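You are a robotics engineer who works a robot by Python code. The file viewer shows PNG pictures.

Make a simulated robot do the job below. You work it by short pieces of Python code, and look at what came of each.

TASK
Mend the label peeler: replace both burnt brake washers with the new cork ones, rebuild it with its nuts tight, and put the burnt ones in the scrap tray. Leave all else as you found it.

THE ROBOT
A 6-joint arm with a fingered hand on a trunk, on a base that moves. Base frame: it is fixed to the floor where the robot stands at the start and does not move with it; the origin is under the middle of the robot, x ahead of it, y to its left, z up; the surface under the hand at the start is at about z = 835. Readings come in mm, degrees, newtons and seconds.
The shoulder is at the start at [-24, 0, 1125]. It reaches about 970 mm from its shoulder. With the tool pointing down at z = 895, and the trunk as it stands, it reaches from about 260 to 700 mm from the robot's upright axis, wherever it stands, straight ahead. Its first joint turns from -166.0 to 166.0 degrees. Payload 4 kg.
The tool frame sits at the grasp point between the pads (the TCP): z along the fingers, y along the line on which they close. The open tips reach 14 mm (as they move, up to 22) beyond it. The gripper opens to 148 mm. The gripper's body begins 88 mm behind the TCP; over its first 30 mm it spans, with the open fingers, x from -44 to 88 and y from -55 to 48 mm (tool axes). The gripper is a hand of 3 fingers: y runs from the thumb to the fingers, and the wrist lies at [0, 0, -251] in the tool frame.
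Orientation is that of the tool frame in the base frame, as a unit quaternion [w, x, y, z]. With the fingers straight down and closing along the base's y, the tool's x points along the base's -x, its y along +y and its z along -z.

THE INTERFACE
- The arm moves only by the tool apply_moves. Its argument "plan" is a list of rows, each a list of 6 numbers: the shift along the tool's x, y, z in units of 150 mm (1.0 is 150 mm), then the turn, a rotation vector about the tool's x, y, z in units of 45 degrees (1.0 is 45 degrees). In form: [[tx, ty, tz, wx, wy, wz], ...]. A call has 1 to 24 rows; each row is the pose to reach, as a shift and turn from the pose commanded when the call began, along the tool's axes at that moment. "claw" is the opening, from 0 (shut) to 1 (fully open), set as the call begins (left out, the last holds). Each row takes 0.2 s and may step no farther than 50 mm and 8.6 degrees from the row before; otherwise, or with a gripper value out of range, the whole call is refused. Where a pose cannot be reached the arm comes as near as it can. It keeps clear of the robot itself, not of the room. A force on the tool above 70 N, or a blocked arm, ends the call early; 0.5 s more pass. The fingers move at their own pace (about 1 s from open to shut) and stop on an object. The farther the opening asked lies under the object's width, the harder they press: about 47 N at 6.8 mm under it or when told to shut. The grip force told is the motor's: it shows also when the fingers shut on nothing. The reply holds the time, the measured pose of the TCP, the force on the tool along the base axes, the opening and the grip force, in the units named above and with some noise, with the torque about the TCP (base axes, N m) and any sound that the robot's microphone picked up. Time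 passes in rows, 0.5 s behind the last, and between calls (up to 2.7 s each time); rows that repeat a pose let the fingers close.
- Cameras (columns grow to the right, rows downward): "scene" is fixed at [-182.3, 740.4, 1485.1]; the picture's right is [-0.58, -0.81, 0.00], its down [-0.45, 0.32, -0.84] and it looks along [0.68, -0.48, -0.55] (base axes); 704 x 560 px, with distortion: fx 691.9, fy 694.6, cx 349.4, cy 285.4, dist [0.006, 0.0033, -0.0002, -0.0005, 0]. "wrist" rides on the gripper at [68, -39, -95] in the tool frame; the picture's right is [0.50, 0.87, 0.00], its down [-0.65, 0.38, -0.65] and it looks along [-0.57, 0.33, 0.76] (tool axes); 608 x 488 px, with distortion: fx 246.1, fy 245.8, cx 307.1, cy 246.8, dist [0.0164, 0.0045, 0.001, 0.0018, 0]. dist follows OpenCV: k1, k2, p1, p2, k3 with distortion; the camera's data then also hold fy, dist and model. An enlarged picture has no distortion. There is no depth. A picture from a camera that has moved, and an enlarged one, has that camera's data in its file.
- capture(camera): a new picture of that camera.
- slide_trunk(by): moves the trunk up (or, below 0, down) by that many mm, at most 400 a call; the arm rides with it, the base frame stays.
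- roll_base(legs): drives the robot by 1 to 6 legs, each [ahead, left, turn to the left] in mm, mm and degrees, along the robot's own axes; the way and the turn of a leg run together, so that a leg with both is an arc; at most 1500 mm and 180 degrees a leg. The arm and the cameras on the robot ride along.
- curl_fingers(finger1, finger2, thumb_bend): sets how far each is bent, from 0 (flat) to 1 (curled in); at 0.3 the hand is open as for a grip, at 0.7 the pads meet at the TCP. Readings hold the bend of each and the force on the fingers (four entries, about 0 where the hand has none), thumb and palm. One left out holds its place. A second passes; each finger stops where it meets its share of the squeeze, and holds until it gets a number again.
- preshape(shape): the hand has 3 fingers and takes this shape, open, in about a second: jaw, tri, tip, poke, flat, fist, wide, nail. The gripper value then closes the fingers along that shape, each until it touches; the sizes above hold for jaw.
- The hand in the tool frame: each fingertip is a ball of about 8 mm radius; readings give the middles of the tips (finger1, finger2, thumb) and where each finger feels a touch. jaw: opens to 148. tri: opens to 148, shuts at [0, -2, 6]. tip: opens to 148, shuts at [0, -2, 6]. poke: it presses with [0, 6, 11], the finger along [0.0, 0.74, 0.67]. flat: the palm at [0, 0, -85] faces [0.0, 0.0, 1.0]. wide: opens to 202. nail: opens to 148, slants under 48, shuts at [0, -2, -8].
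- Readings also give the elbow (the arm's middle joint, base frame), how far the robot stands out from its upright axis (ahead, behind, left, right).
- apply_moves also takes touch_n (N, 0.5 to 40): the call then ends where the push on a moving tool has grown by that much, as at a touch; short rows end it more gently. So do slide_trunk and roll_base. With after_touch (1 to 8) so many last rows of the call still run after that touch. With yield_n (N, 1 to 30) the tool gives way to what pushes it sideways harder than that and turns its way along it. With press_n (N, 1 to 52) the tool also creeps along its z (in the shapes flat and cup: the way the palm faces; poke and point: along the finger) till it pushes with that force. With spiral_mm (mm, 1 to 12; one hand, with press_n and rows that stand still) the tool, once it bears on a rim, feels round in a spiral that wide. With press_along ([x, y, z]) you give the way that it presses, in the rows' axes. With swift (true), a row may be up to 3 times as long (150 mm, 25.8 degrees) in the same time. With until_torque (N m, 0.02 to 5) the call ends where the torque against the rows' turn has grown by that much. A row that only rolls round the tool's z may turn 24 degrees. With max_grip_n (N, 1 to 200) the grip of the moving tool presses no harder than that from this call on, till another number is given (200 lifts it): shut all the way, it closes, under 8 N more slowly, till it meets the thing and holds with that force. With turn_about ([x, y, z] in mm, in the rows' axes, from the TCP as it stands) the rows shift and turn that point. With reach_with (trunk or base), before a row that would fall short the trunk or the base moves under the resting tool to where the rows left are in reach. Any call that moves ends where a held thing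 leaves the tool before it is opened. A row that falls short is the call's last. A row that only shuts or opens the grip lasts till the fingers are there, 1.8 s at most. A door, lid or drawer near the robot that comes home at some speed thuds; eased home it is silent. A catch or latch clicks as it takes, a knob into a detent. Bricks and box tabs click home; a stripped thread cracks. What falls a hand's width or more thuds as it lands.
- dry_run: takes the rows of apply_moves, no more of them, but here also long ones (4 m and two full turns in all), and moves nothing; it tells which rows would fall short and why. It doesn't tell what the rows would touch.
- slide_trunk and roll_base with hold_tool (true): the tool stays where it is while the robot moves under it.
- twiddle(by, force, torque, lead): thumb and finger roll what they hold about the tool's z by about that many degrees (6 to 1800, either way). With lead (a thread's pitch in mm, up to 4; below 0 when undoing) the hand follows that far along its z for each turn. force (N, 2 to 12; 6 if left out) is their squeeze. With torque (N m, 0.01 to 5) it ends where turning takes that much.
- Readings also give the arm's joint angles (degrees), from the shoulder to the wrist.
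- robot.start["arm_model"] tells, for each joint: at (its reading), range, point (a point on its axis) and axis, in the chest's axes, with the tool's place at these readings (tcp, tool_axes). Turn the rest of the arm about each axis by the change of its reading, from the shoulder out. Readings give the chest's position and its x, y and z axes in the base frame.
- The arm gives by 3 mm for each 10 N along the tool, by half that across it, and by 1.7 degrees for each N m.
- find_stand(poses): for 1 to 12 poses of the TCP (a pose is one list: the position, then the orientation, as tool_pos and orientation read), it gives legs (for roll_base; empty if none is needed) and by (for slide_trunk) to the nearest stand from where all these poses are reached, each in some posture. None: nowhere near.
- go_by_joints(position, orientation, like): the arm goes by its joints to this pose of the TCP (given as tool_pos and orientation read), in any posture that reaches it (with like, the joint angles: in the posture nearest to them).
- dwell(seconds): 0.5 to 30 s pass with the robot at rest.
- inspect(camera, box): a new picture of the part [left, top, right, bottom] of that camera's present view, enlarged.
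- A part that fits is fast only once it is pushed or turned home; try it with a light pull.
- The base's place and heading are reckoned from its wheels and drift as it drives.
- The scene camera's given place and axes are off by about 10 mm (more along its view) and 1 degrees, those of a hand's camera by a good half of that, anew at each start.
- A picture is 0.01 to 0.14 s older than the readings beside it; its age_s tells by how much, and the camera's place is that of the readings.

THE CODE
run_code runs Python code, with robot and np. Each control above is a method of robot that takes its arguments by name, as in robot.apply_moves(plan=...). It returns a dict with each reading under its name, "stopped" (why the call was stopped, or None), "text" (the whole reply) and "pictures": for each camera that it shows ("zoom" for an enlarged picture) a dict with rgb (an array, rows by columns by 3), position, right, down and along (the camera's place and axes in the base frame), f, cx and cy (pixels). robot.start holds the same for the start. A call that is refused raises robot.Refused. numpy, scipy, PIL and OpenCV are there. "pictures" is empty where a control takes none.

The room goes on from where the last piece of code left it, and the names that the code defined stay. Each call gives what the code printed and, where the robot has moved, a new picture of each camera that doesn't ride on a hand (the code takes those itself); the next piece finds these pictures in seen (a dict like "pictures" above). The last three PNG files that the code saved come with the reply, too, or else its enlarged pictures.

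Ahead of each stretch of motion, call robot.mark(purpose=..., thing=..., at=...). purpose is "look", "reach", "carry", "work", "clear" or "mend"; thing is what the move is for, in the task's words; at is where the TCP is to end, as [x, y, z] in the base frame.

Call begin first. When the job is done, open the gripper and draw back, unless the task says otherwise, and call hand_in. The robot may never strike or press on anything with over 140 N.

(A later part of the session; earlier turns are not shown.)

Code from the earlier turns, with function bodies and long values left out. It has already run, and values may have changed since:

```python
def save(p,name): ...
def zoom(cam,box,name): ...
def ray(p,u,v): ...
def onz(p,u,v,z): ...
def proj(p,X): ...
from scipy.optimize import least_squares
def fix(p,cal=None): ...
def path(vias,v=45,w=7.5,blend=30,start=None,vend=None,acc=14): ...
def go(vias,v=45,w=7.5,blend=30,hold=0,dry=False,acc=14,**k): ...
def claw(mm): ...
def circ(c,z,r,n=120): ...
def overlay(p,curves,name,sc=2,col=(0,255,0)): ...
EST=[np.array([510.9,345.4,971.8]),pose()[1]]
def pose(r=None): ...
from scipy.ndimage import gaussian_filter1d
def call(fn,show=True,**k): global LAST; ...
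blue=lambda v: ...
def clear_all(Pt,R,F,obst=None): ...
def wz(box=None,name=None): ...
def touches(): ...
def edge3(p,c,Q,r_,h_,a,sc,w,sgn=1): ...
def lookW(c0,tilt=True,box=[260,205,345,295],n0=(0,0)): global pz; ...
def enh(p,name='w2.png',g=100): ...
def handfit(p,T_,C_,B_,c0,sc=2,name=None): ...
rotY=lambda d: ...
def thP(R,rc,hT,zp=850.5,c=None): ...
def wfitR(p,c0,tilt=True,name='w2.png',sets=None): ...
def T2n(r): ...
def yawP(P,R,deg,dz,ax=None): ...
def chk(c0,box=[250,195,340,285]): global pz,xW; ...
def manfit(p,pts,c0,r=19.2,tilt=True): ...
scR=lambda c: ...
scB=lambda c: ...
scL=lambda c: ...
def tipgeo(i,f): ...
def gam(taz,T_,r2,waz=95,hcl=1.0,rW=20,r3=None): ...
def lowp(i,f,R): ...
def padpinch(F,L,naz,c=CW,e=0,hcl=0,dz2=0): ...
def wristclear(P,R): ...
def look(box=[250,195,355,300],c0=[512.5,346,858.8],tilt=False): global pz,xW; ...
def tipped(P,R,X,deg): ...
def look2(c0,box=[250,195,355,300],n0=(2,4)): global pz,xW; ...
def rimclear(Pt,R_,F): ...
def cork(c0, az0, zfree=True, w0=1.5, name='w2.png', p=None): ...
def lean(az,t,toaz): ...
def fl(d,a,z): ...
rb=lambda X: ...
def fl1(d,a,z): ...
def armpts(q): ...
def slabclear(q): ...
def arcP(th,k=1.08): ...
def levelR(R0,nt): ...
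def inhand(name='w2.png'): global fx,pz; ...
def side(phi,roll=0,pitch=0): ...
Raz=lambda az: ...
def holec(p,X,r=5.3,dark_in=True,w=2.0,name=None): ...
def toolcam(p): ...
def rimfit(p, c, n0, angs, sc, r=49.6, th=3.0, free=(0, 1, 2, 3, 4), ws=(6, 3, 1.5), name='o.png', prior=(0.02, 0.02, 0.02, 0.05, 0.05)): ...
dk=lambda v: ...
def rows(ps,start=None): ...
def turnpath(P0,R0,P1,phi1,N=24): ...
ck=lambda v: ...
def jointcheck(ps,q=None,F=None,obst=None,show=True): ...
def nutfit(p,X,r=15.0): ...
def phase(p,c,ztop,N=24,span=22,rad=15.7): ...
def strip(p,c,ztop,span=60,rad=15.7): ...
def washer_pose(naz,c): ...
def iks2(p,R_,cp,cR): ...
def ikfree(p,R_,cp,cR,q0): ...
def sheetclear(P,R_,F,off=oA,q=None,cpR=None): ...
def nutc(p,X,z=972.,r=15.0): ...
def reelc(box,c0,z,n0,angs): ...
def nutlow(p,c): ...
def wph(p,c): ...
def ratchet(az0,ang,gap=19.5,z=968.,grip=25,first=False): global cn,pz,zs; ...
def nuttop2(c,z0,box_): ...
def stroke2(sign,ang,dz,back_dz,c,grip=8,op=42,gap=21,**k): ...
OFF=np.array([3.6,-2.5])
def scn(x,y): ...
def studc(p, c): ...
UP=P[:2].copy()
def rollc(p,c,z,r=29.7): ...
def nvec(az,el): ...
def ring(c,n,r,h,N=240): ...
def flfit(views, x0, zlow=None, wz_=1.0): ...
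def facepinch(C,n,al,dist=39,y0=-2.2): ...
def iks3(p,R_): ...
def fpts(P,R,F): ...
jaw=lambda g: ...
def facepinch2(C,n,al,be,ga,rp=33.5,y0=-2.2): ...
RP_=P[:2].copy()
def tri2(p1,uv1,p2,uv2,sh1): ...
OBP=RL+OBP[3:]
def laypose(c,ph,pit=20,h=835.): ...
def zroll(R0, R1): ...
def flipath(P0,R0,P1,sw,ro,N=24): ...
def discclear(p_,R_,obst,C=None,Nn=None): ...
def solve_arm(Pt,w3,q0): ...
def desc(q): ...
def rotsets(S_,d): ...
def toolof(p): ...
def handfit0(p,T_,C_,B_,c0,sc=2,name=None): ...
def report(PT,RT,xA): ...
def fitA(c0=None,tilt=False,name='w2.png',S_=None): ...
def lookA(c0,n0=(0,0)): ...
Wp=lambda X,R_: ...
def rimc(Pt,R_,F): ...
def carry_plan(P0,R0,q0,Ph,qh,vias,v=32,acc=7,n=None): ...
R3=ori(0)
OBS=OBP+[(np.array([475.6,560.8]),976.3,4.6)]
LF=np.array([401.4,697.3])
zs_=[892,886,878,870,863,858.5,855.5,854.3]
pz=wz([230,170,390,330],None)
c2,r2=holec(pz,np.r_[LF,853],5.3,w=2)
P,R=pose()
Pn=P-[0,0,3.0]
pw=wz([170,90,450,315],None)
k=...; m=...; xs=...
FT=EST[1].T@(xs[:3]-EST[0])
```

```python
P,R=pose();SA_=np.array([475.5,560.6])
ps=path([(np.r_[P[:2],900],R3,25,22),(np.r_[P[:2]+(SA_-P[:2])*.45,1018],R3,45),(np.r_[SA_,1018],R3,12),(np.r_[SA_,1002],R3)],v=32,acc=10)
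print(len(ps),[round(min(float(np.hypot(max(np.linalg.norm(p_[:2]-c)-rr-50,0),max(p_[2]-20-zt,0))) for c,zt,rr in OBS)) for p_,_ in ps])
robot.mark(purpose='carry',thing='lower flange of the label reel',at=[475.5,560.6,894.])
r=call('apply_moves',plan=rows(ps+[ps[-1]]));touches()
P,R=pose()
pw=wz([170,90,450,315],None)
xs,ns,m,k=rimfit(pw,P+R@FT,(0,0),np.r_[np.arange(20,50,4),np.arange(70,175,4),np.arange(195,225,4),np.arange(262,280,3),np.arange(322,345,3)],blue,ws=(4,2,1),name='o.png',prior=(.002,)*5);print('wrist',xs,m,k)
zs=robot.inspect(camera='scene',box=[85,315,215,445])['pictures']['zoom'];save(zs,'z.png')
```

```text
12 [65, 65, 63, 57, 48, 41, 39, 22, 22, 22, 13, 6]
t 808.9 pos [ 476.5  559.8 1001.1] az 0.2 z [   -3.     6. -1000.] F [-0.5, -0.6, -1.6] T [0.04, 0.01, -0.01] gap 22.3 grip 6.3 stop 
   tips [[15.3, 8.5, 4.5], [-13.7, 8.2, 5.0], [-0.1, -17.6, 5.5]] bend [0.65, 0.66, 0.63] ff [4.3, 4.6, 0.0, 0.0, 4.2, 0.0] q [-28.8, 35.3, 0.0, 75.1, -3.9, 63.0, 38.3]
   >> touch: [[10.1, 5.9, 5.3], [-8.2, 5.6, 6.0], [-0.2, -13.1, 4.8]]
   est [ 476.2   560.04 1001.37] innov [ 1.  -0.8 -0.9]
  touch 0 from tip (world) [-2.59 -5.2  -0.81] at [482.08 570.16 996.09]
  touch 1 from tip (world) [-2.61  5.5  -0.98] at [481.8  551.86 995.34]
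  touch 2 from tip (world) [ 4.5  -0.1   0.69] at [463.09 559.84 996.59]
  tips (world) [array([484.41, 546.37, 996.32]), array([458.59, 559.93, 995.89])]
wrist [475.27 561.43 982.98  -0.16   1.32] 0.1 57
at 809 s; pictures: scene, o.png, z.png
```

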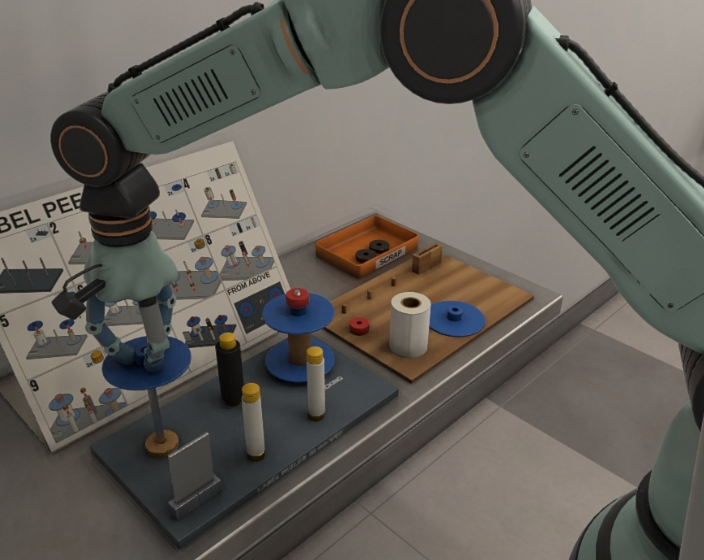

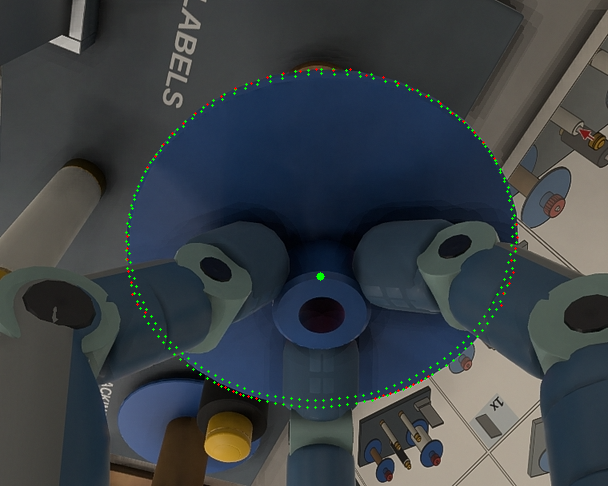

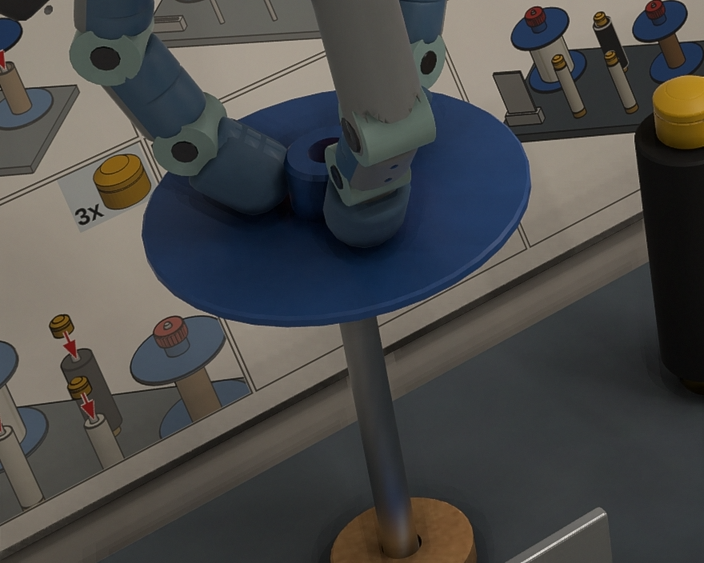

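```python
xs2,ns,m,k=rimfit(zs,np.r_[470,563,983],(0,0),np.r_[np.arange(75,290,4)],blue,ws=(5,3,1.5),name='o2.png',prior=(.002,.002,5,.002,.002));print(xs2,m,k)
fs=fix(zs);g=zs['rgb'].astype(float)
d=(xs2[:2]-fs['position'][:2]);d/=np.linalg.norm(d);lat=np.array([-d[1],d[0]])
def shaft_plane(p,rws,u0,half=32):
    f=fix(p);g=np.log(p['rgb'].astype(float)+10);out=[]
    for v,uc_ in zip(rws,u0):
        s=g[v-2:v+3,uc_-half:uc_+half].mean(0);e=np.linalg.norm(gaussian_filter1d(s,1,axis=0,order=1),axis=1)
        l=np.argmax(e[:half-8]);r_=half+8+np.argmax(e[half+8:]);out.append((uc_-half+l,uc_-half+r_,v))
    return out
E=shaft_plane(zs,[335,400,440,470,490],[362,375,383,389,393]);print(E)
for l,r_,v in E:
    o,D=ray(fs,(l+r_)/2,v);t=((xs2[:2]-o[:2])@d)/(D[:2]@d);X=o+t*D;print(round(X[2]),'spindle - flange, lateral',round((X[:2]-xs2[:2])@lat,2))
print(lat)
pc=wz([290,105,340,140],'w.png')
overlay(pc,[circ([474.5,561.65],858.5,19.4),circ([474.5,561.65],849.5,19.4)],'o.png',sc=1)
```

```text
[471.29 562.   983.     0.31   1.04] 0.05 54
[(np.int64(341), np.int64(379), 335), (np.int64(354), np.int64(391), 400), (np.int64(361), np.int64(399), 440), (np.int64(367), np.int64(404), 470), (np.int64(371), np.int64(408), 490)]
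937 spindle - flange, lateral 1.08
913 spindle - flange, lateral 1.03
898 spindle - flange, lateral 1.05
887 spindle - flange, lateral 1.09
879 spindle - flange, lateral 1.03
[0.28 0.96]
at 809 s; pictures: o2.png, w.png, o.png
```

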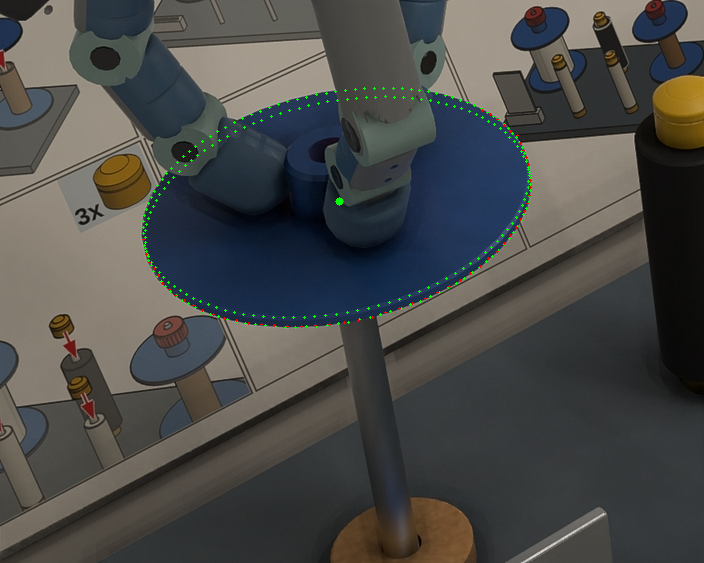

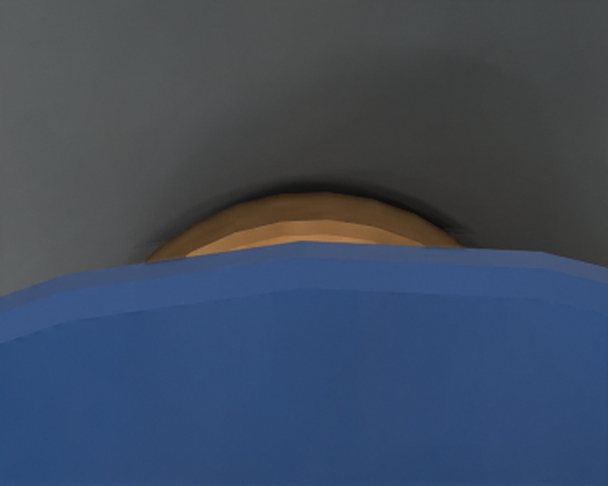

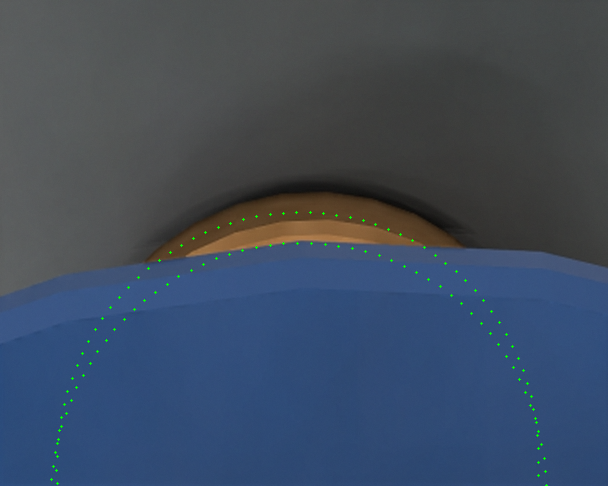

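```python
P,R=pose()
xy=P[:2]+[-.3,1.2]
zs_=[1000.5,998.5,996,993.5,990,985,980.5,977.5,975,972.5,968.5,964]+list(np.arange(959,903,-6.2))+[899,894.5]
print(len(zs_))
r=call('apply_moves',plan=rows([(np.r_[xy+(P[:2]-xy)*max(0,1-(i+1)/1.5),z],R3) for i,z in enumerate(zs_)]),touch_n=2.4)
touches()
pz=wz([170,90,450,315],'w1.png')
```

```text
24
t 814.7 pos [475.6 561.1 894.9] az 0.2 z [   -3.     3. -1000.] F [0.3, 0.2, 0.6] T [-0.01, 0.02, -0.01] gap 22.2 grip 6.3 stop 
   tips [[15.3, 8.5, 4.5], [-15.6, 8.1, 6.4], [-0.4, -19.1, 4.4]] bend [0.65, 0.65, 0.63] ff [3.8, 4.1, 0.0, 0.1, 4.1, 0.1] q [-28.4, 43.5, 0.0, 78.8, -4.4, 51.1, 38.8]
   >> touch: [[8.8, 5.5, 5.7], [-9.8, 5.5, 5.7], [0.2, -12.7, 6.1]]
   est [475.78 561.18 894.66] innov [-0.3  -0.14  0.4 ]
  touch 0 from tip (world) [-2.99 -6.5  -1.2 ] at [481.26 570.   888.96]
  touch 1 from tip (world) [-2.61  5.8   0.71] at [481.29 551.4  888.94]
  touch 2 from tip (world) [ 6.4   0.61 -1.71] at [463.07 561.37 888.58]
  tips (world) [array([483.89, 545.6 , 888.23]), array([456.67, 560.76, 890.29])]
at 815 s; pictures: scene, w1.png
```

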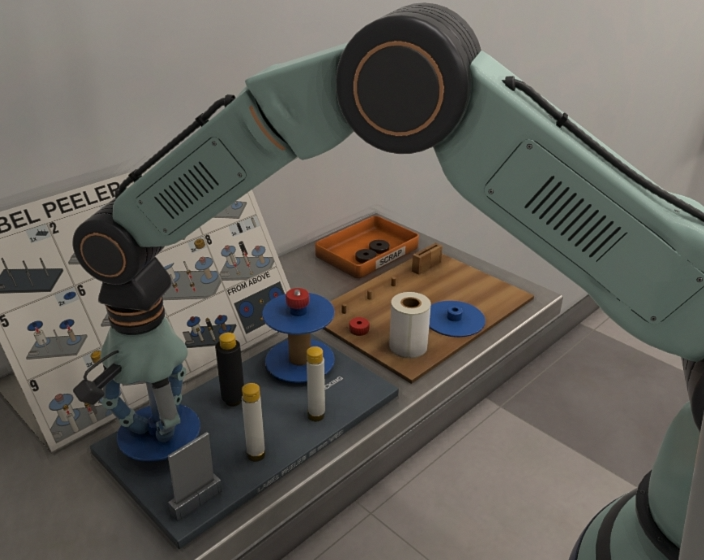

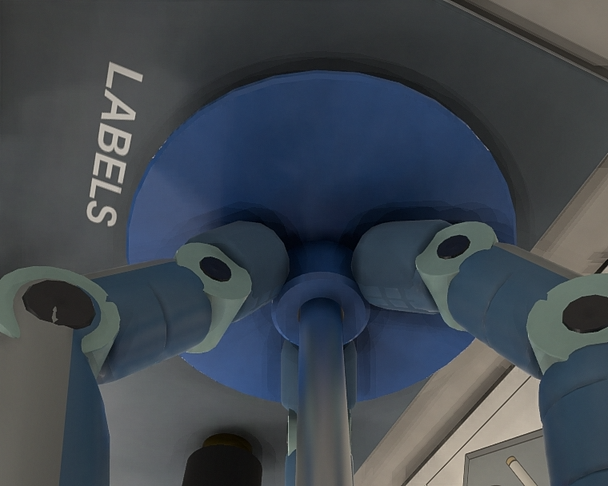

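```python
P,R=pose()
zr=robot.inspect(camera='scene',box=[380,280,445,332])['pictures']['zoom']
hu=holec(zr,onz(fix(zr),*np.ravel(proj(fix(zr),np.r_[RP_[:2]-OFF[:2],920.])),920.),12.5,w=3);print(hu,hu[0][:2]+OFF[:2],RP_)
RPk=RP_[:2].copy()
ps=[(P,R)]*2+path([(np.r_[P[:2],985],R3,0),(np.r_[P[:2]+[-2,-20],1012],R3,15),(np.r_[RPk+[0,45],1012],R3,55),(np.r_[RPk,948],R3)],v=46,acc=14)
OBS2=OBS+[(RPk,921,30)]
print(len(ps),[round(min(clear_all(p_,R_,jaw(76),OBS2))) for p_,R_ in ps]);jointcheck(ps)
robot.mark(purpose='clear',thing='lower flange of the label reel',at=[float(P[0]),float(P[1]),1000.])
robot.mark(purpose='reach',thing='label roll',at=[float(RPk[0]),float(RPk[1]),905.])
r=call('apply_moves',plan=rows(ps),claw=claw(76))
pz=wz([220,120,430,290],None)
c1,r1=holec(pz,np.r_[RPk,920],12.5,w=3);print(c1,r1)
overlay(pz,[circ(c1,920,r1,40),circ(c1,920,29.7),circ(EST[0],920,1,8)],'o.png',sc=1)
zs=robot.inspect(camera='scene',box=[105,395,220,487])['pictures']['zoom']
xs2,ns,m,k=rimfit(zs,np.r_[472,562,860],(0,0),np.r_[np.arange(-100,160,4)],blue,ws=(4,2,1.5),free=(2,3,4),name='o2.png',prior=(.002,)*5);print(xs2,m,k)
```

```text
(array([457.78, 170.06, 920.  ]), np.float64(12.59)) [461.38 167.56] [459.2 168.6]
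17 [5, 5, 14, 32, 33, 28, 26, 39, 38, 21, 31, 21, 36, 52, 38, 22, 18]
17 max joint step 6.0 err 0.0 clear 1000000000.0 end [ 13.  22.   0. 109.   3.  42.  -6.] min|q6| 42
t 819.4 pos [456.3 168.8 947.3] az -0.2 z [    4.     1. -1000.] F [0.0, 0.6, -0.1] T [0.01, 0.02, -0.01] gap 75.7 grip 0.0 stop 
   tips [[38.9, 22.2, 6.1], [-39.9, 21.5, 5.2], [-0.3, -45.6, 5.9]] bend [0.5, 0.5, 0.49] ff [0.1, 0.0, 0.1, 0.2, 0.0, 0.0] q [12.8, 21.3, 0.0, 109.9, 2.8, 41.1, -6.5]
   est [457.17 168.74 947.51] innov [-2.9  0.2 -0.7]
[458.31 169.59 920.  ] 12.66
[472.   562.   857.19   1.05  -1.61] 0.21 65
at 819 s; pictures: scene, o.png, o2.png
```

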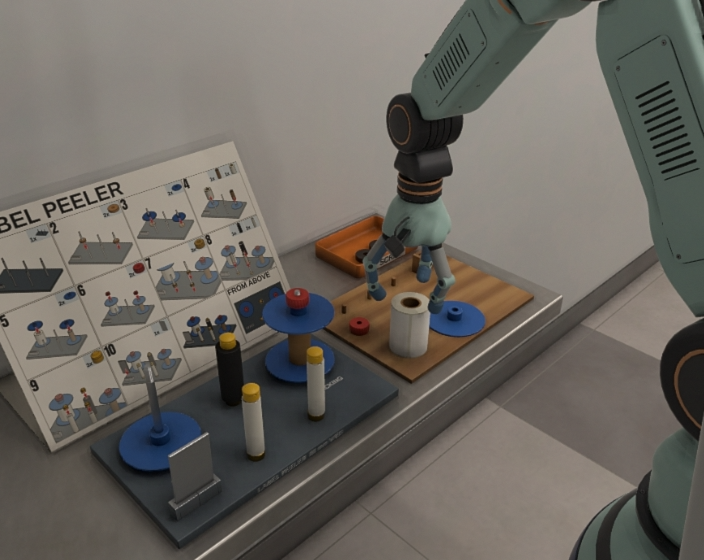

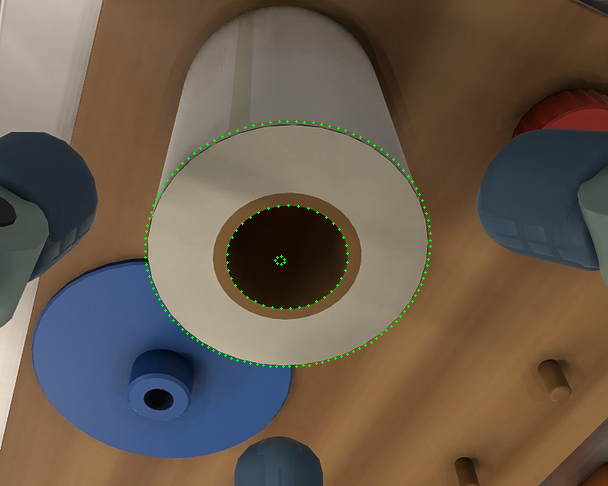

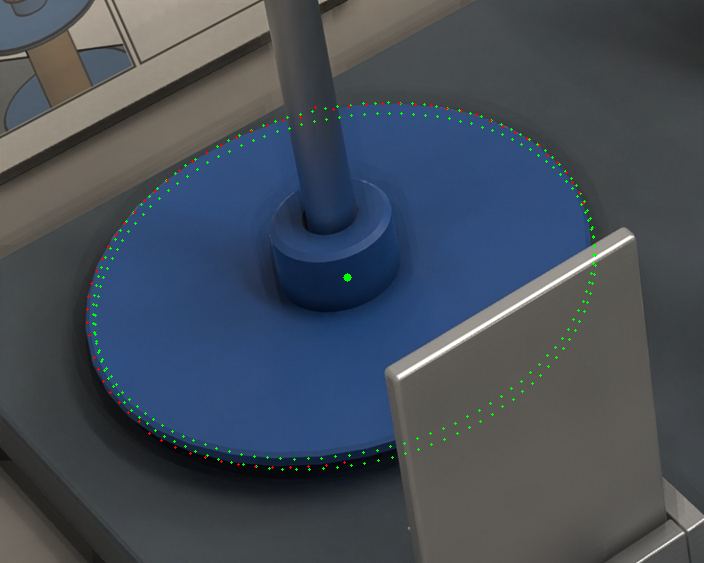

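```python
RG_=c1[:2]+[.5,-.5]
r=go([(np.r_[RG_,932],R3,6),(np.r_[RG_,904.6],R3)],v=18,acc=8,show=False,claw=claw(70))
r=call('apply_moves',plan=rows([(np.r_[RG_,904.6],R3)]*3),claw=claw(48),max_grip_n=12)
touches()
pz=wz([200,120,450,340],None);P,R=pose()
c2,r2=holec(pz,np.r_[RG_,920],12.5,w=2);print(c2,r2,'tool',R.T@(c2-P))
overlay(pz,[circ(c2,920,r2,40),circ(c2,920,29.5),circ(c2,842,29.5),circ(EST[0],920,1,8)],'o.png',sc=1)
```

```text
t 821.6 pos [459.4 168.9 905.1] az -0.2 z [    4.     1. -1000.] F [-0.9, 0.0, -0.1] T [0.02, 0.02, -0.02] gap 53.4 grip 12.3 stop 
   tips [[28.4, 16.9, 4.4], [-29.7, 16.8, 5.7], [0.2, -33.8, 6.1]] bend [0.56, 0.56, 0.55] ff [4.4, 5.0, 0.0, 0.0, 4.6, 0.0] q [12.6, 26.2, 0.0, 110.6, 3.0, 35.6, -6.7]
   >> mean force: [-0.58, -0.06, 0.27]
   >> touch: [[24.0, 14.2, 5.6], [-25.1, 14.3, 5.6], [-0.3, -27.9, 5.4]]
   est [459.04 169.01 904.8 ] innov [ 0.59 -0.19  0.5 ]
  touch 0 from tip (world) [-2.7  -4.4  -1.21] at [473.29 193.   899.25]
  touch 1 from tip (world) [-2.49  4.6   0.1 ] at [473.32 143.9  899.21]
  touch 2 from tip (world) [ 5.9  -0.51  0.71] at [431.16 168.75 899.34]
  tips (world) [array([475.81, 139.29, 899.11]), array([425.26, 169.26, 898.63])]
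[459.37 168.74 920.  ] 12.7 tool [ -0.26   0.36 -15.2 ]
at 822 s; pictures: scene, o.png
```

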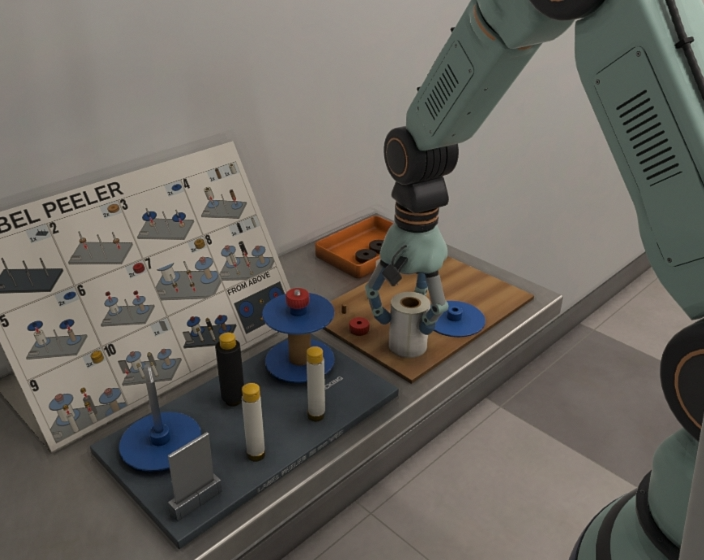

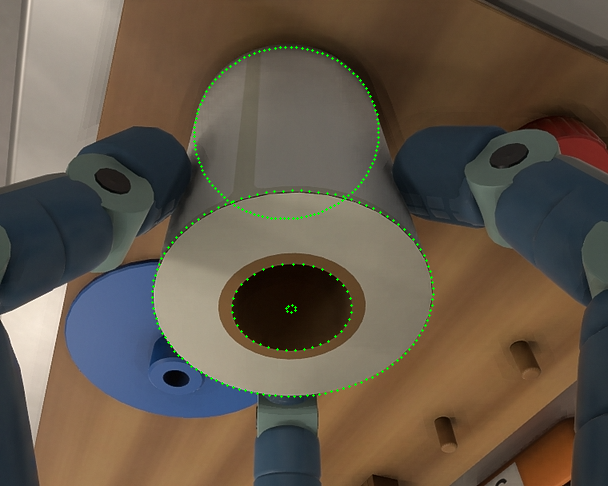

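```python
P,R=pose();SA_=np.array([475.3,561.3])
ps=path([(np.r_[P[:2],1062],R3,60,34),(np.r_[SA_,1062],R3,18),(np.r_[SA_,1030],R3,0,22),(np.r_[SA_,950],R3)],v=42,acc=10)
print(len(ps),[round(min(float(np.hypot(max(np.linalg.norm(p_[:2]-c)-rr-30,0),max(p_[2]-64-zt,0))) for c,zt,rr in OBP)) for p_,_ in ps],[(round(np.linalg.norm(p_[:2]-SA_)),round(p_[2]-64)) for p_,_ in ps[-9:]])
assert len(ps)<=24
robot.mark(purpose='carry',thing='label roll',at=[475.3,561.3,925.])
r=call('apply_moves',plan=rows(ps));touches()
pz=wz([200,90,450,340],'w.png');zs=zoom('scene',[100,375,220,470],'z.png')
```

```text
21 [91, 91, 91, 91, 90, 83, 65, 39, 21, 21, 32, 39, 39, 46, 66, 74, 70, 69, 69, 69, 69] [(88, 998), (49, 998), (17, 998), (0, 986), (0, 964), (0, 937), (0, 911), (0, 894), (0, 886)]
t 826.2 pos [475.1 561.7 948.4] az -0.2 z [   -1.    -7. -1000.] F [-0.4, -0.3, -1.5] T [-0.02, 0.0, -0.01] gap 53.0 grip 11.6 stop 
   tips [[28.3, 17.1, 5.2], [-29.2, 16.5, 5.0], [-0.7, -34.7, 4.8]] bend [0.57, 0.56, 0.56] ff [8.7, 9.7, 0.1, 0.0, 9.8, 0.1] q [-29.0, 39.3, 0.0, 76.9, -4.7, 57.4, 39.6]
   >> touch: [[23.9, 13.8, 5.4], [-24.5, 13.2, 5.0], [-0.3, -27.4, 4.9]]
   est [475.16 561.58 948.88] innov [-0.2  0.4 -1.6]
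  touch 0 from tip (world) [-3.31 -4.4  -0.18] at [488.99 585.44 943.39]
  touch 1 from tip (world) [-3.29  4.7  -0.01] at [488.32 537.04 943.96]
  touch 2 from tip (world) [ 7.3   0.39 -0.11] at [447.76 561.3  944.  ]
  tips (world) [array([491.62, 532.34, 943.97]), array([440.46, 560.91, 944.11])]
at 826 s; pictures: scene, w.png, z.png
```

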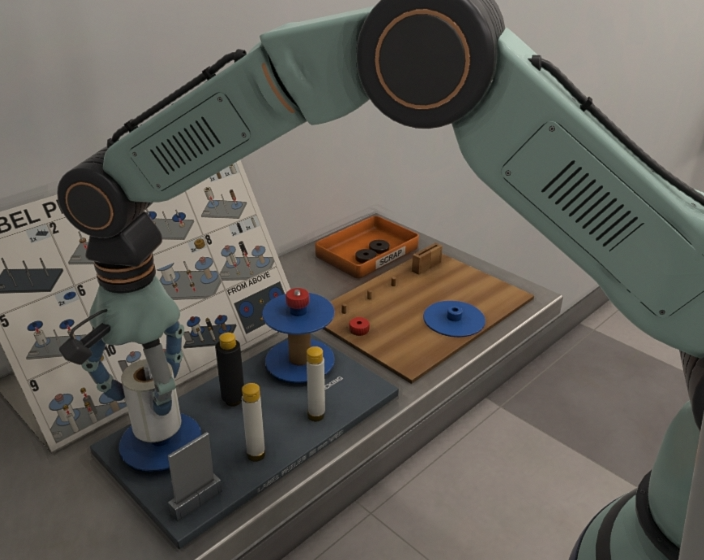

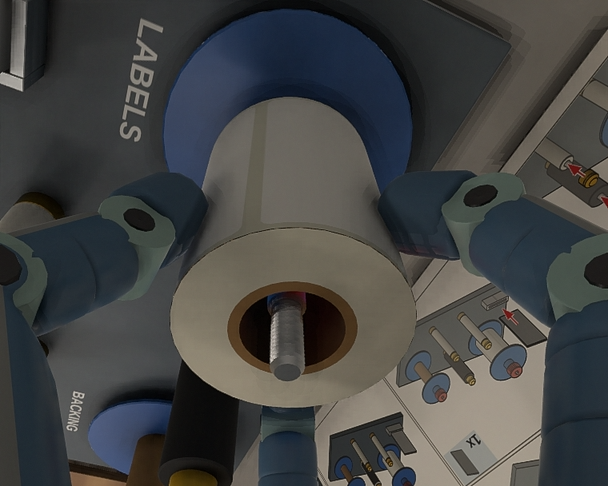

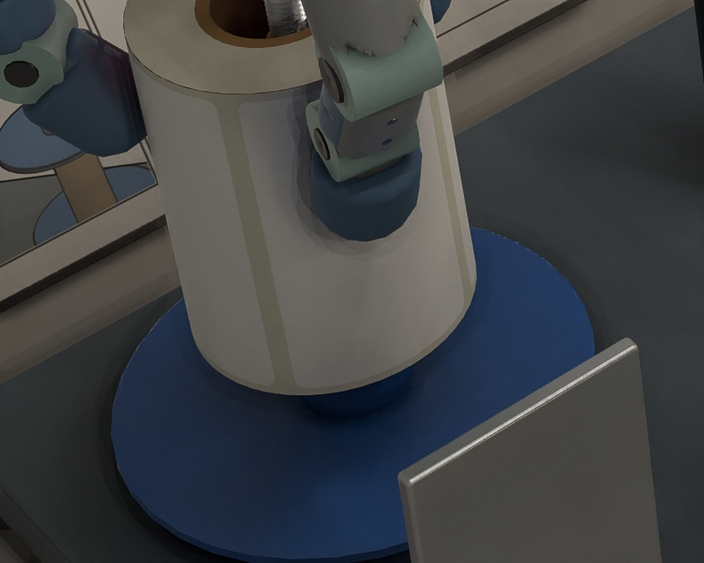

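```python
P,R=pose();f=fix(pz)
xs,ns,m,k=rimfit(pz,np.r_[475.3,561.3,860],(0,0),np.arange(35,205,4),blue,free=(0,1,2),ws=(4,2,1),name='o.png',prior=(.002,)*5);print('flange',xs,m,k)
c2,r2=holec(pz,np.r_[P[:2],P[2]+15.2],12.6,w=2);print('top',c2,r2,'stud',onz(f,287,372,976.3))
white=lambda v:v[...,0]-v[...,2]*0
def botfit(p,c,z,angs):
    f=fix(p);x=np.r_[c,z]
    for w_ in (3,1.2,.8):
        E=np.array([edge3(p,x,np.eye(3),29.5,0,a,lambda v:np.log(v[...,0]+5),w_,-1) for a in angs]);Q=np.array([onz(f,u,v,z) for u,v in E[:,:2]])
        s=least_squares(lambda y:np.hypot(Q[:,0]-y[0],Q[:,1]-y[1])-29.4,x[:2],loss='cauchy',f_scale=.15);x[:2]=s.x
    return x,np.median(abs(s.fun))
b=botfit(pz,P[:2],P[2]-62.8,np.arange(60,181,5));print('bottom wrist',b)
overlay(pz,[circ(b[0],b[0][2],29.4)],'w.png',sc=1)
bs=botfit(zs,[472,562.5],P[2]-62.8,np.arange(90,241,5));print('bottom scene',bs)
xs2,ns,m,k=rimfit(zs,np.r_[472,562.5,860],(0,0),np.r_[np.arange(60,170,4),np.arange(-105,-55,4)],blue,free=(0,1),ws=(4,2,1),name='o2.png',prior=(.002,)*5);print('flange scene',xs2,m,k,(xs2[:2]-bs[0][:2])@lat)
```

```text
flange [474.28 561.78 861.04   0.     0.  ] 0.08 43
top [475.65 560.78 964.08] 12.79 stud [474.97 559.52 976.3 ]
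bottom wrist (array([474.53, 562.08, 886.08]), np.float64(0.18559463907557117))
bottom scene (array([469.4 , 564.11, 886.08]), np.float64(0.300432921163015))
flange scene [470.16 564.07 860.     0.     0.  ] 0.19 32 0.1696804608710171
at 826 s; pictures: o.png, w.png, o2.png
```

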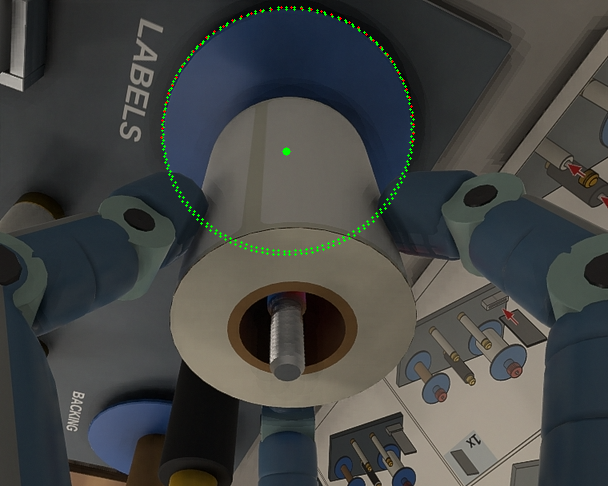

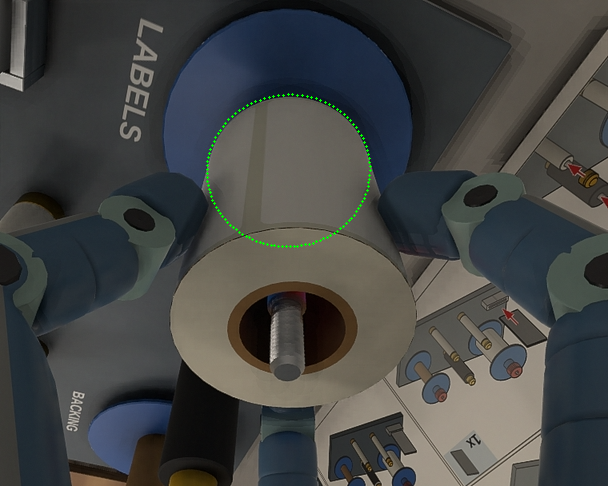

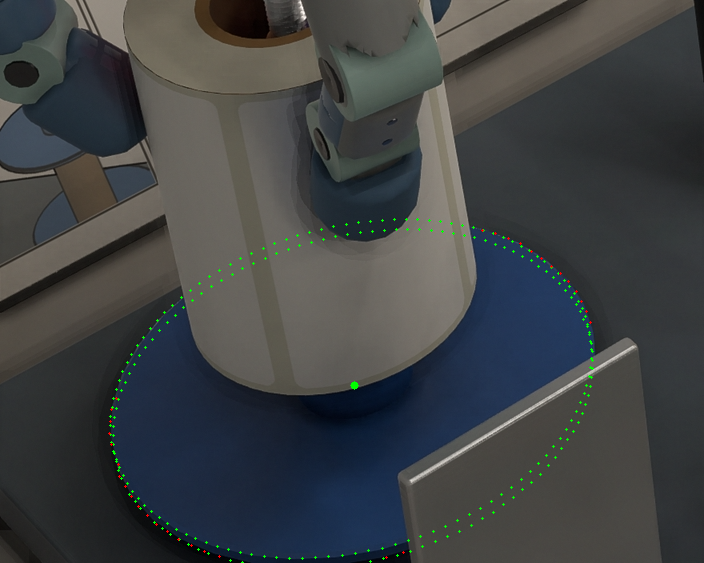

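```python
P,R=pose();xy=P[:2]+[-.1,-.2]
zs_=[946.5,943,940,938,936,933,930,927.5,925.8,924.5,923.4,922.4,921.5]
r=call('apply_moves',plan=rows([(np.r_[xy,z],R3) for z in zs_]),touch_n=4)
touches()
pz=wz([200,90,450,340],'w.png');zs=zoom('scene',[100,375,220,470],'z.png')
```

```text
t 829.4 pos [474.8 561.1 923.2] az 0.2 z [   -1.     1. -1000.] F [-0.8, -0.2, 0.3] T [0.02, -0.01, 0.04] gap 53.0 grip 12.3 stop stopped in row 13: the force on the tool changed by as much as was asked; the commanded po
   tips [[28.3, 17.1, 5.2], [-29.2, 16.5, 5.0], [-0.7, -34.7, 4.8]] bend [0.57, 0.57, 0.56] ff [9.4, 10.5, 0.1, 0.0, 10.3, 0.1] q [-28.6, 40.9, 0.0, 78.2, -4.3, 54.2, 38.9]
   >> touch: [[23.6, 13.8, 4.8], [-25.6, 12.4, 5.0], [-0.5, -28.3, 5.4]]
   est [474.8 561.1 923.2] innov None
  touch 0 from tip (world) [-3.28 -4.71  0.4 ] at [488.49 584.77 918.41]
  touch 1 from tip (world) [-4.12  3.58  0.01] at [487.3  535.56 918.15]
  touch 2 from tip (world) [ 6.4   0.23 -0.61] at [446.49 560.49 917.84]
  tips (world) [array([491.42, 531.98, 918.14]), array([440.1 , 560.26, 918.45])]
at 829 s; pictures: scene, w.png, z.png
```

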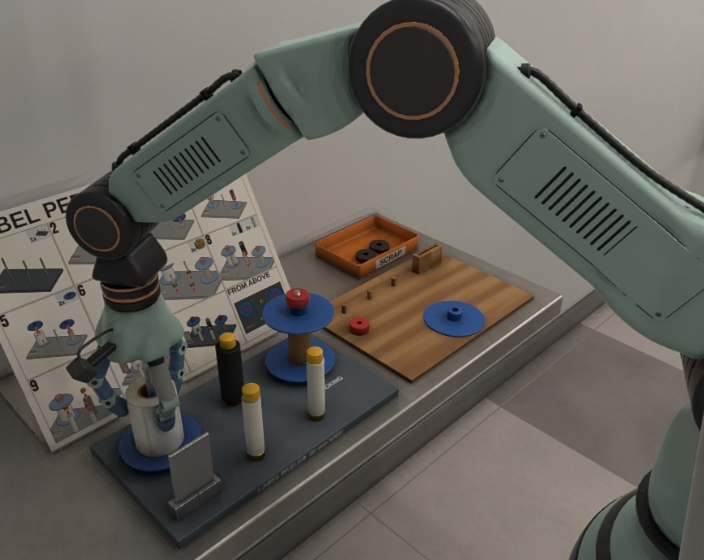

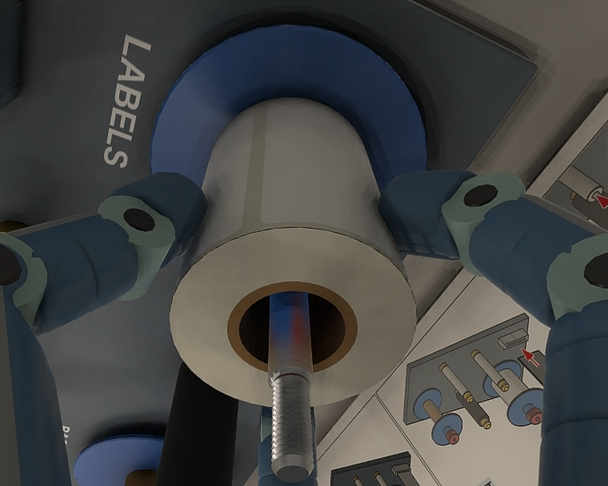

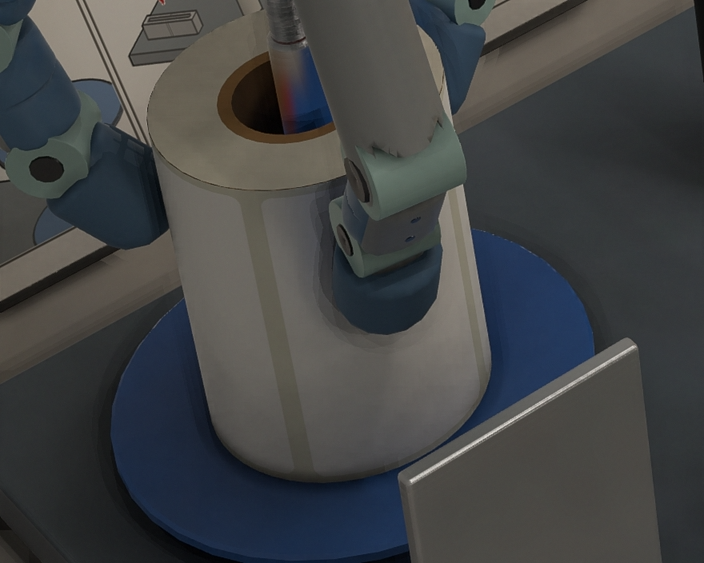

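```python
P,R=pose();UPk=np.array(UP[:2])
ps=[(P,R)]+path([(np.r_[P[:2],985],R3,0),(np.r_[P[:2]+[0,-20],1014],R3,15),(np.r_[UPk+[0,90],1010],R3,70),(np.r_[UPk,886],R3)],v=47,acc=14)
OBS2=OBS+[(SA_,940,30)]
print(len(ps),[round(min(clear_all(p_,R_,jaw(70),OBS2))) for p_,R_ in ps]);jointcheck(ps)
robot.mark(purpose='clear',thing='label roll',at=[float(P[0]),float(P[1]),1000.])
robot.mark(purpose='reach',thing='upper flange of the label reel',at=[float(UPk[0]),float(UPk[1]),860.])
r=call('apply_moves',plan=rows(ps+[ps[-1]]),claw=claw(70))
pz=wz([200,90,430,275],None)
c1,r1=holec(pz,np.r_[UPk,859.5],5.3,w=3);print(c1,r1)
xs,ns,m,k=rimfit(pz,np.r_[c1[:2],843],(0,0),np.r_[np.arange(0,360,5)],blue,free=(0,1,2),ws=(4,2,1),name='o.png',prior=(.002,)*5);print('flange',xs,m,k)
zs=zoom('scene',[100,350,220,470],'z.png')
```

```text
18 [4, 4, 8, 27, 27, 40, 40, 22, 24, 20, 32, 63, 87, 106, 124, 139, 150, 152]
18 max joint step 6.3 err 0.0 clear 1000000000.0 end [ 25.  32.   0. 104.   5.  37. -21.] min|q6| 37
t 834.1 pos [470.4  59.1 886.2] az -0.3 z [   -1.    -1. -1000.] F [0.8, -0.2, 0.1] T [0.03, 0.0, 0.01] gap 69.6 grip 0.1 stop 
   tips [[36.9, 21.0, 6.4], [-37.0, 20.8, 7.1], [-0.7, -43.2, 5.5]] bend [0.52, 0.51, 0.51] ff [0.0, 0.1, 0.0, 0.1, 0.0, 0.0] q [24.9, 32.1, 0.0, 103.9, 5.3, 37.2, -20.5]
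   est [470.79  59.76 886.14] innov [-1.3 -2.2  0.2]
[470.54  60.33 859.5 ] 5.46
flange [470.67  60.18 842.09   0.     0.  ] 0.13 72
at 834 s; pictures: scene, o.png, z.png
```

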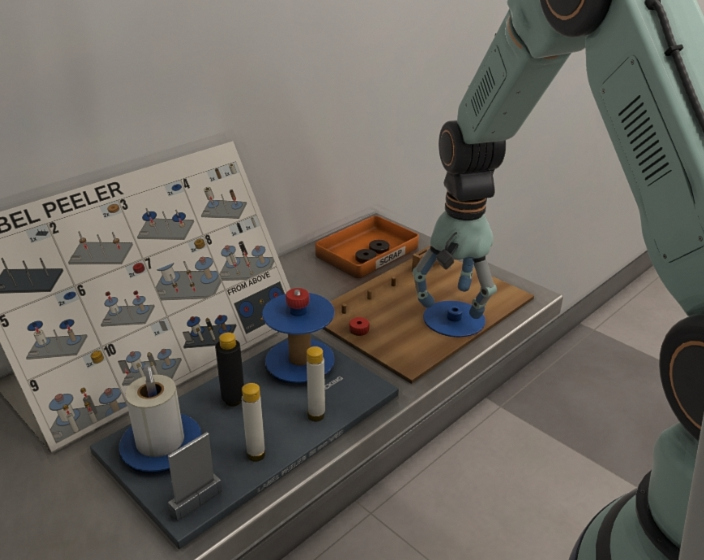

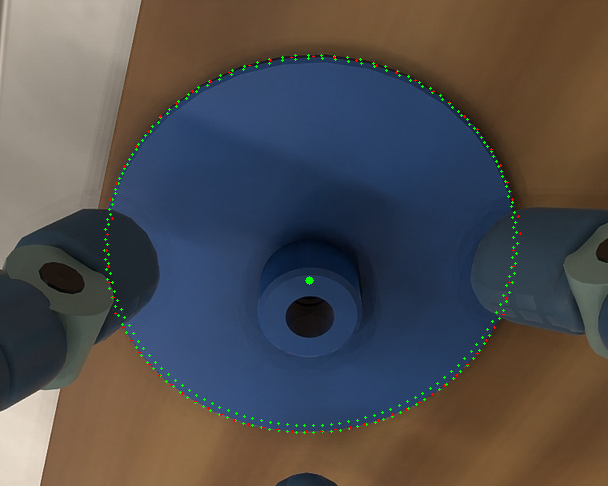

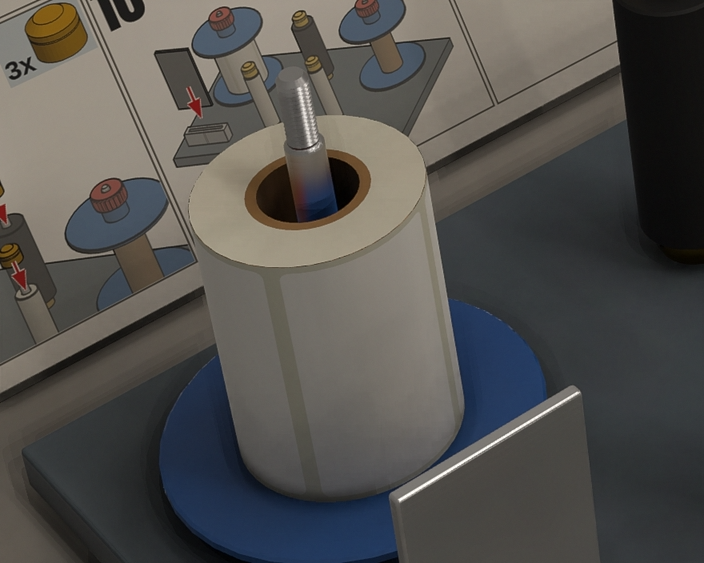

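```python
UF=xs[:2]+[.3,-.3]
r=go([(np.r_[UF,872],R3,5),(np.r_[UF,860.8],R3)],v=12,acc=6,show=False,claw=claw(38))
r=call('apply_moves',plan=rows([(np.r_[UF,860.8],R3)]*3),claw=claw(14),max_grip_n=6);touches()
ANG=np.r_[np.arange(20,50,4),np.arange(70,175,4),np.arange(195,225,4),np.arange(262,280,3),np.arange(322,345,3)]
pw=wz([170,90,450,315],None)
xs,ns,m,k=rimfit(pw,np.r_[UF,842],(0,0),ANG,blue,free=(0,1,2),ws=(3,1.5,1),name='o2.png',prior=(.002,)*5);print(xs,m,k,'hub top',xs[2]+16.5,'TCP',EST[0])
FT=EST[1].T@(xs[:3]-EST[0]);print(FT)
```

```text
t 836.4 pos [469.8  60.5 862.1] az 0.2 z [    1.    -1. -1000.] F [1.2, 0.0, 0.1] T [-0.02, 0.01, -0.05] gap 22.7 grip 5.9 stop 
   tips [[16.1, 8.7, 5.5], [-15.6, 9.1, 5.8], [0.2, -18.3, 4.8]] bend [0.65, 0.65, 0.64] ff [2.7, 2.7, 0.0, 0.0, 2.4, 0.1] q [24.7, 34.7, 0.0, 104.0, 5.5, 34.4, -21.2]
   >> mean force: [-0.01, 0.19, 0.3]
   >> touch: [[10.1, 6.8, 4.8], [-9.2, 6.7, 5.4], [1.2, -10.8, 5.2]]
   est [470.15  60.31 861.71] innov [-1.17  0.62  1.3 ]
  touch 0 from tip (world) [-1.89 -6.    0.7 ] at [476.94  70.42 856.91]
  touch 1 from tip (world) [-2.41  6.4   0.39] at [476.87  51.12 856.32]
  touch 2 from tip (world) [ 7.5   1.01 -0.4 ] at [459.35  61.5  856.5 ]
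  tips (world) [array([479.28,  44.72, 855.93]), array([451.85,  60.48, 856.9 ])]
[470.77  61.67 840.69   0.     0.  ] 0.15 57 hub top 857.1910191794673 TCP [470.15  60.31 861.71]
[ 1.37  0.6  21.02]
at 836 s; pictures: scene, o2.png
```

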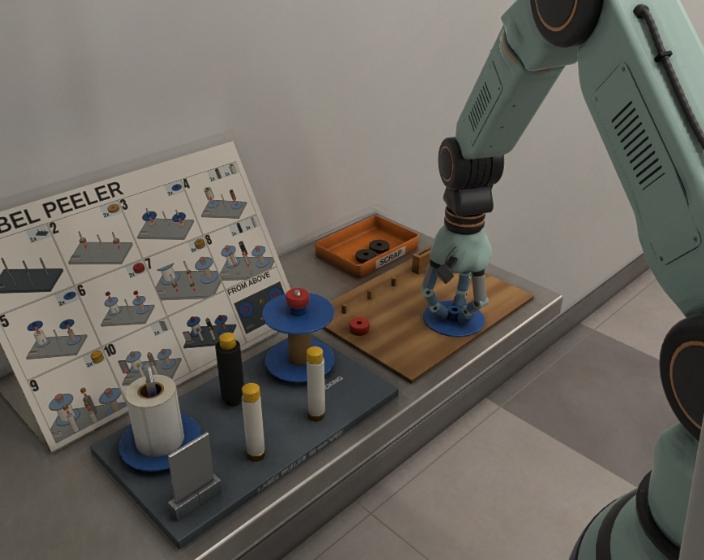

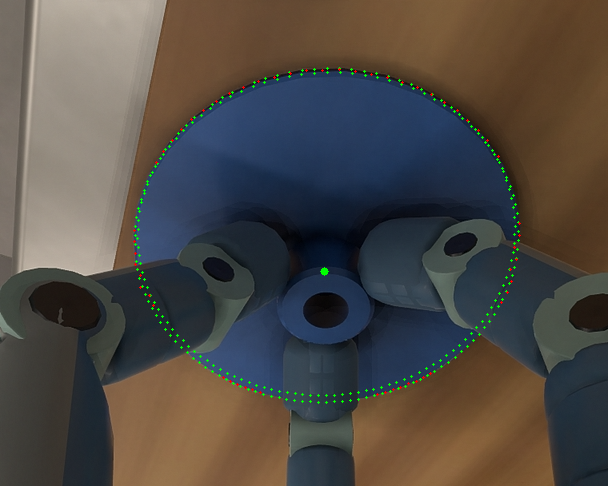

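```python
P,R=pose();Pn=P-[0,0,2.7]+[.5,0,0]
r=call('apply_moves',plan=rows([(P-[0,0,.7],R3),(Pn,R3)]),claw=claw(27),show=False)
r=call('apply_moves',plan=rows([(Pn,R3)]*4),claw=claw(14),max_grip_n=6);touches()
pw=wz([170,90,450,315],None)
xs,ns,m,k=rimfit(pw,np.r_[UF,841],(0,0),ANG,blue,free=(0,1,2),ws=(3,1.5,1),name='o2.png',prior=(.002,)*5);print(xs,m,k,'hub top',xs[2]+16.5,'TCP',EST[0])
FT=EST[1].T@(xs[:3]-EST[0]);print(FT)
```

```text
t 838.4 pos [471.2  59.8 859.3] az -0.3 z [    1.    -1. -1000.] F [0.2, -1.0, 2.0] T [-0.01, -0.01, -0.03] gap 22.2 grip 5.9 stop 
   tips [[15.3, 9.0, 5.4], [-13.6, 7.7, 4.6], [0.5, -18.6, 4.8]] bend [0.65, 0.66, 0.64] ff [6.4, 6.2, 0.0, 0.1, 5.1, 0.0] q [24.6, 35.1, 0.0, 103.7, 5.4, 34.3, -20.6]
   >> mean force: [-0.23, -0.57, 3.25]
   >> touch: [[11.0, 6.8, 6.8], [-10.3, 6.8, 6.5], [1.2, -13.2, 6.3]]
   est [470.65  60.31 859.01] innov [ 0.55 -0.51  0.29]
  touch 0 from tip (world) [-2.2 -4.3 -1.4] at [477.45  71.31 852.21]
  touch 1 from tip (world) [-0.9  3.3 -1.9] at [477.45  50.01 852.51]
  touch 2 from tip (world) [ 5.4  0.7 -1.5] at [457.45  61.51 852.71]
  tips (world) [array([478.35,  46.71, 854.41]), array([452.05,  60.81, 854.21])]
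[470.39  61.66 840.71   0.     0.  ] 0.15 57 hub top 857.209106781762 TCP [470.65  60.31 859.01]
[ 1.35 -0.26 18.3 ]
at 838 s; pictures: scene, o2.png
```

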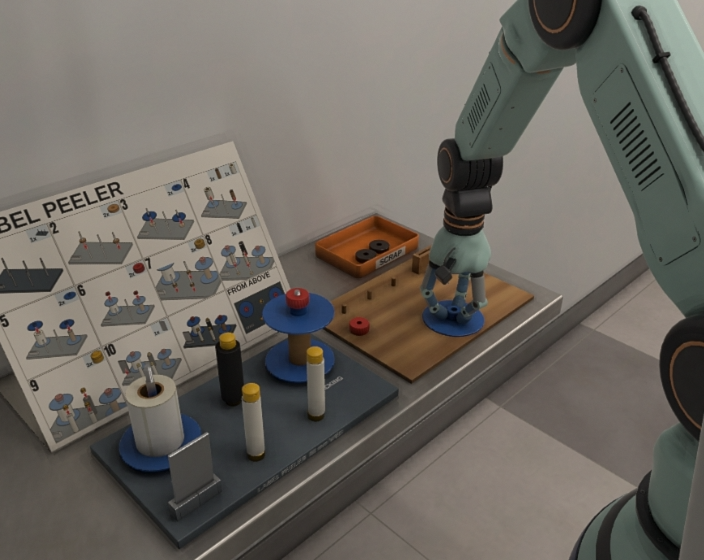

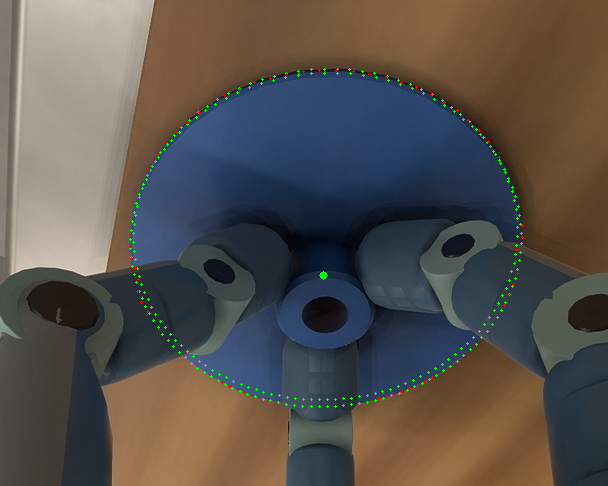

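```python
P,R=pose();SA_=np.array([475.5,561.3])
ps=path([(np.r_[P[:2],905],R3,25,22),(np.r_[P[:2]+(SA_-P[:2])*.27,1024],R3,60),(np.r_[SA_,1022],R3,12),(np.r_[SA_,1002],R3)],v=40,acc=11)
print(len(ps),[round(min(float(np.hypot(max(np.linalg.norm(p_[:2]-c)-rr-50,0),max(p_[2]-20-zt,0))) for c,zt,rr in OBS)) for p_,_ in ps])
robot.mark(purpose='carry',thing='upper flange of the label reel',at=[475.5,561.3,959.])
r=call('apply_moves',plan=rows(ps+[ps[-1]]));touches()
P,R=pose()
pw=wz([170,90,450,315],None)
xs,ns,m,k=rimfit(pw,P+R@FT,(0,0),ANG,blue,ws=(4,2,1),name='o.png',prior=(.002,)*5);print('wrist',xs,m,k)
zs=robot.inspect(camera='scene',box=[85,325,235,475])['pictures']['zoom']
xs2,ns,m,k=rimfit(zs,np.r_[471.3,563,xs[2]],(0,0),np.r_[np.arange(75,290,4)],blue,ws=(5,3,1.5),name='o2.png',prior=(.002,.002,5,.002,.002));print(xs2,m,k,'lateral to spindle',(np.array([471.29,562.0])-xs2[:2])@lat+1.05)
```

```text
19 [175, 175, 168, 149, 121, 93, 73, 60, 36, 26, 26, 26, 30, 44, 35, 26, 26, 14, 6]
t 842.8 pos [ 476.6  559.9 1003.6] az 0.2 z [    1.     4. -1000.] F [-0.3, 0.0, -1.0] T [0.01, 0.01, 0.0] gap 22.1 grip 5.6 stop 
   tips [[17.1, 7.6, 5.0], [-13.6, 7.7, 4.6], [-0.8, -16.5, 4.3]] bend [0.65, 0.66, 0.64] ff [5.5, 5.0, 0.1, 0.1, 4.4, 0.1] q [-29.0, 35.2, 0.0, 74.9, -3.9, 63.0, 38.5]
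   >> touch: [[10.4, 5.5, 5.9], [-8.9, 6.9, 5.7], [2.2, -12.2, 4.5]]
   est [ 476.27  560.32 1003.12] innov [ 1.1 -1.4  1.6]
  touch 0 from tip (world) [-2.09 -6.7  -0.92] at [481.76 570.74 997.25]
  touch 1 from tip (world) [-0.81  4.7  -1.09] at [483.19 551.44 997.41]
  touch 2 from tip (world) [ 4.3   3.01 -0.19] at [464.07 562.51 998.62]
  tips (world) [array([483.99, 546.74, 998.5 ]), array([459.77, 559.51, 998.81])]
wrist [476.2  562.89 985.23  -0.21   1.36] 0.12 57
[472.84 564.7  985.23  -0.14   0.63] 0.09 54 lateral to spindle -1.9705692232199972
at 843 s; pictures: scene, o.png, o2.png
```

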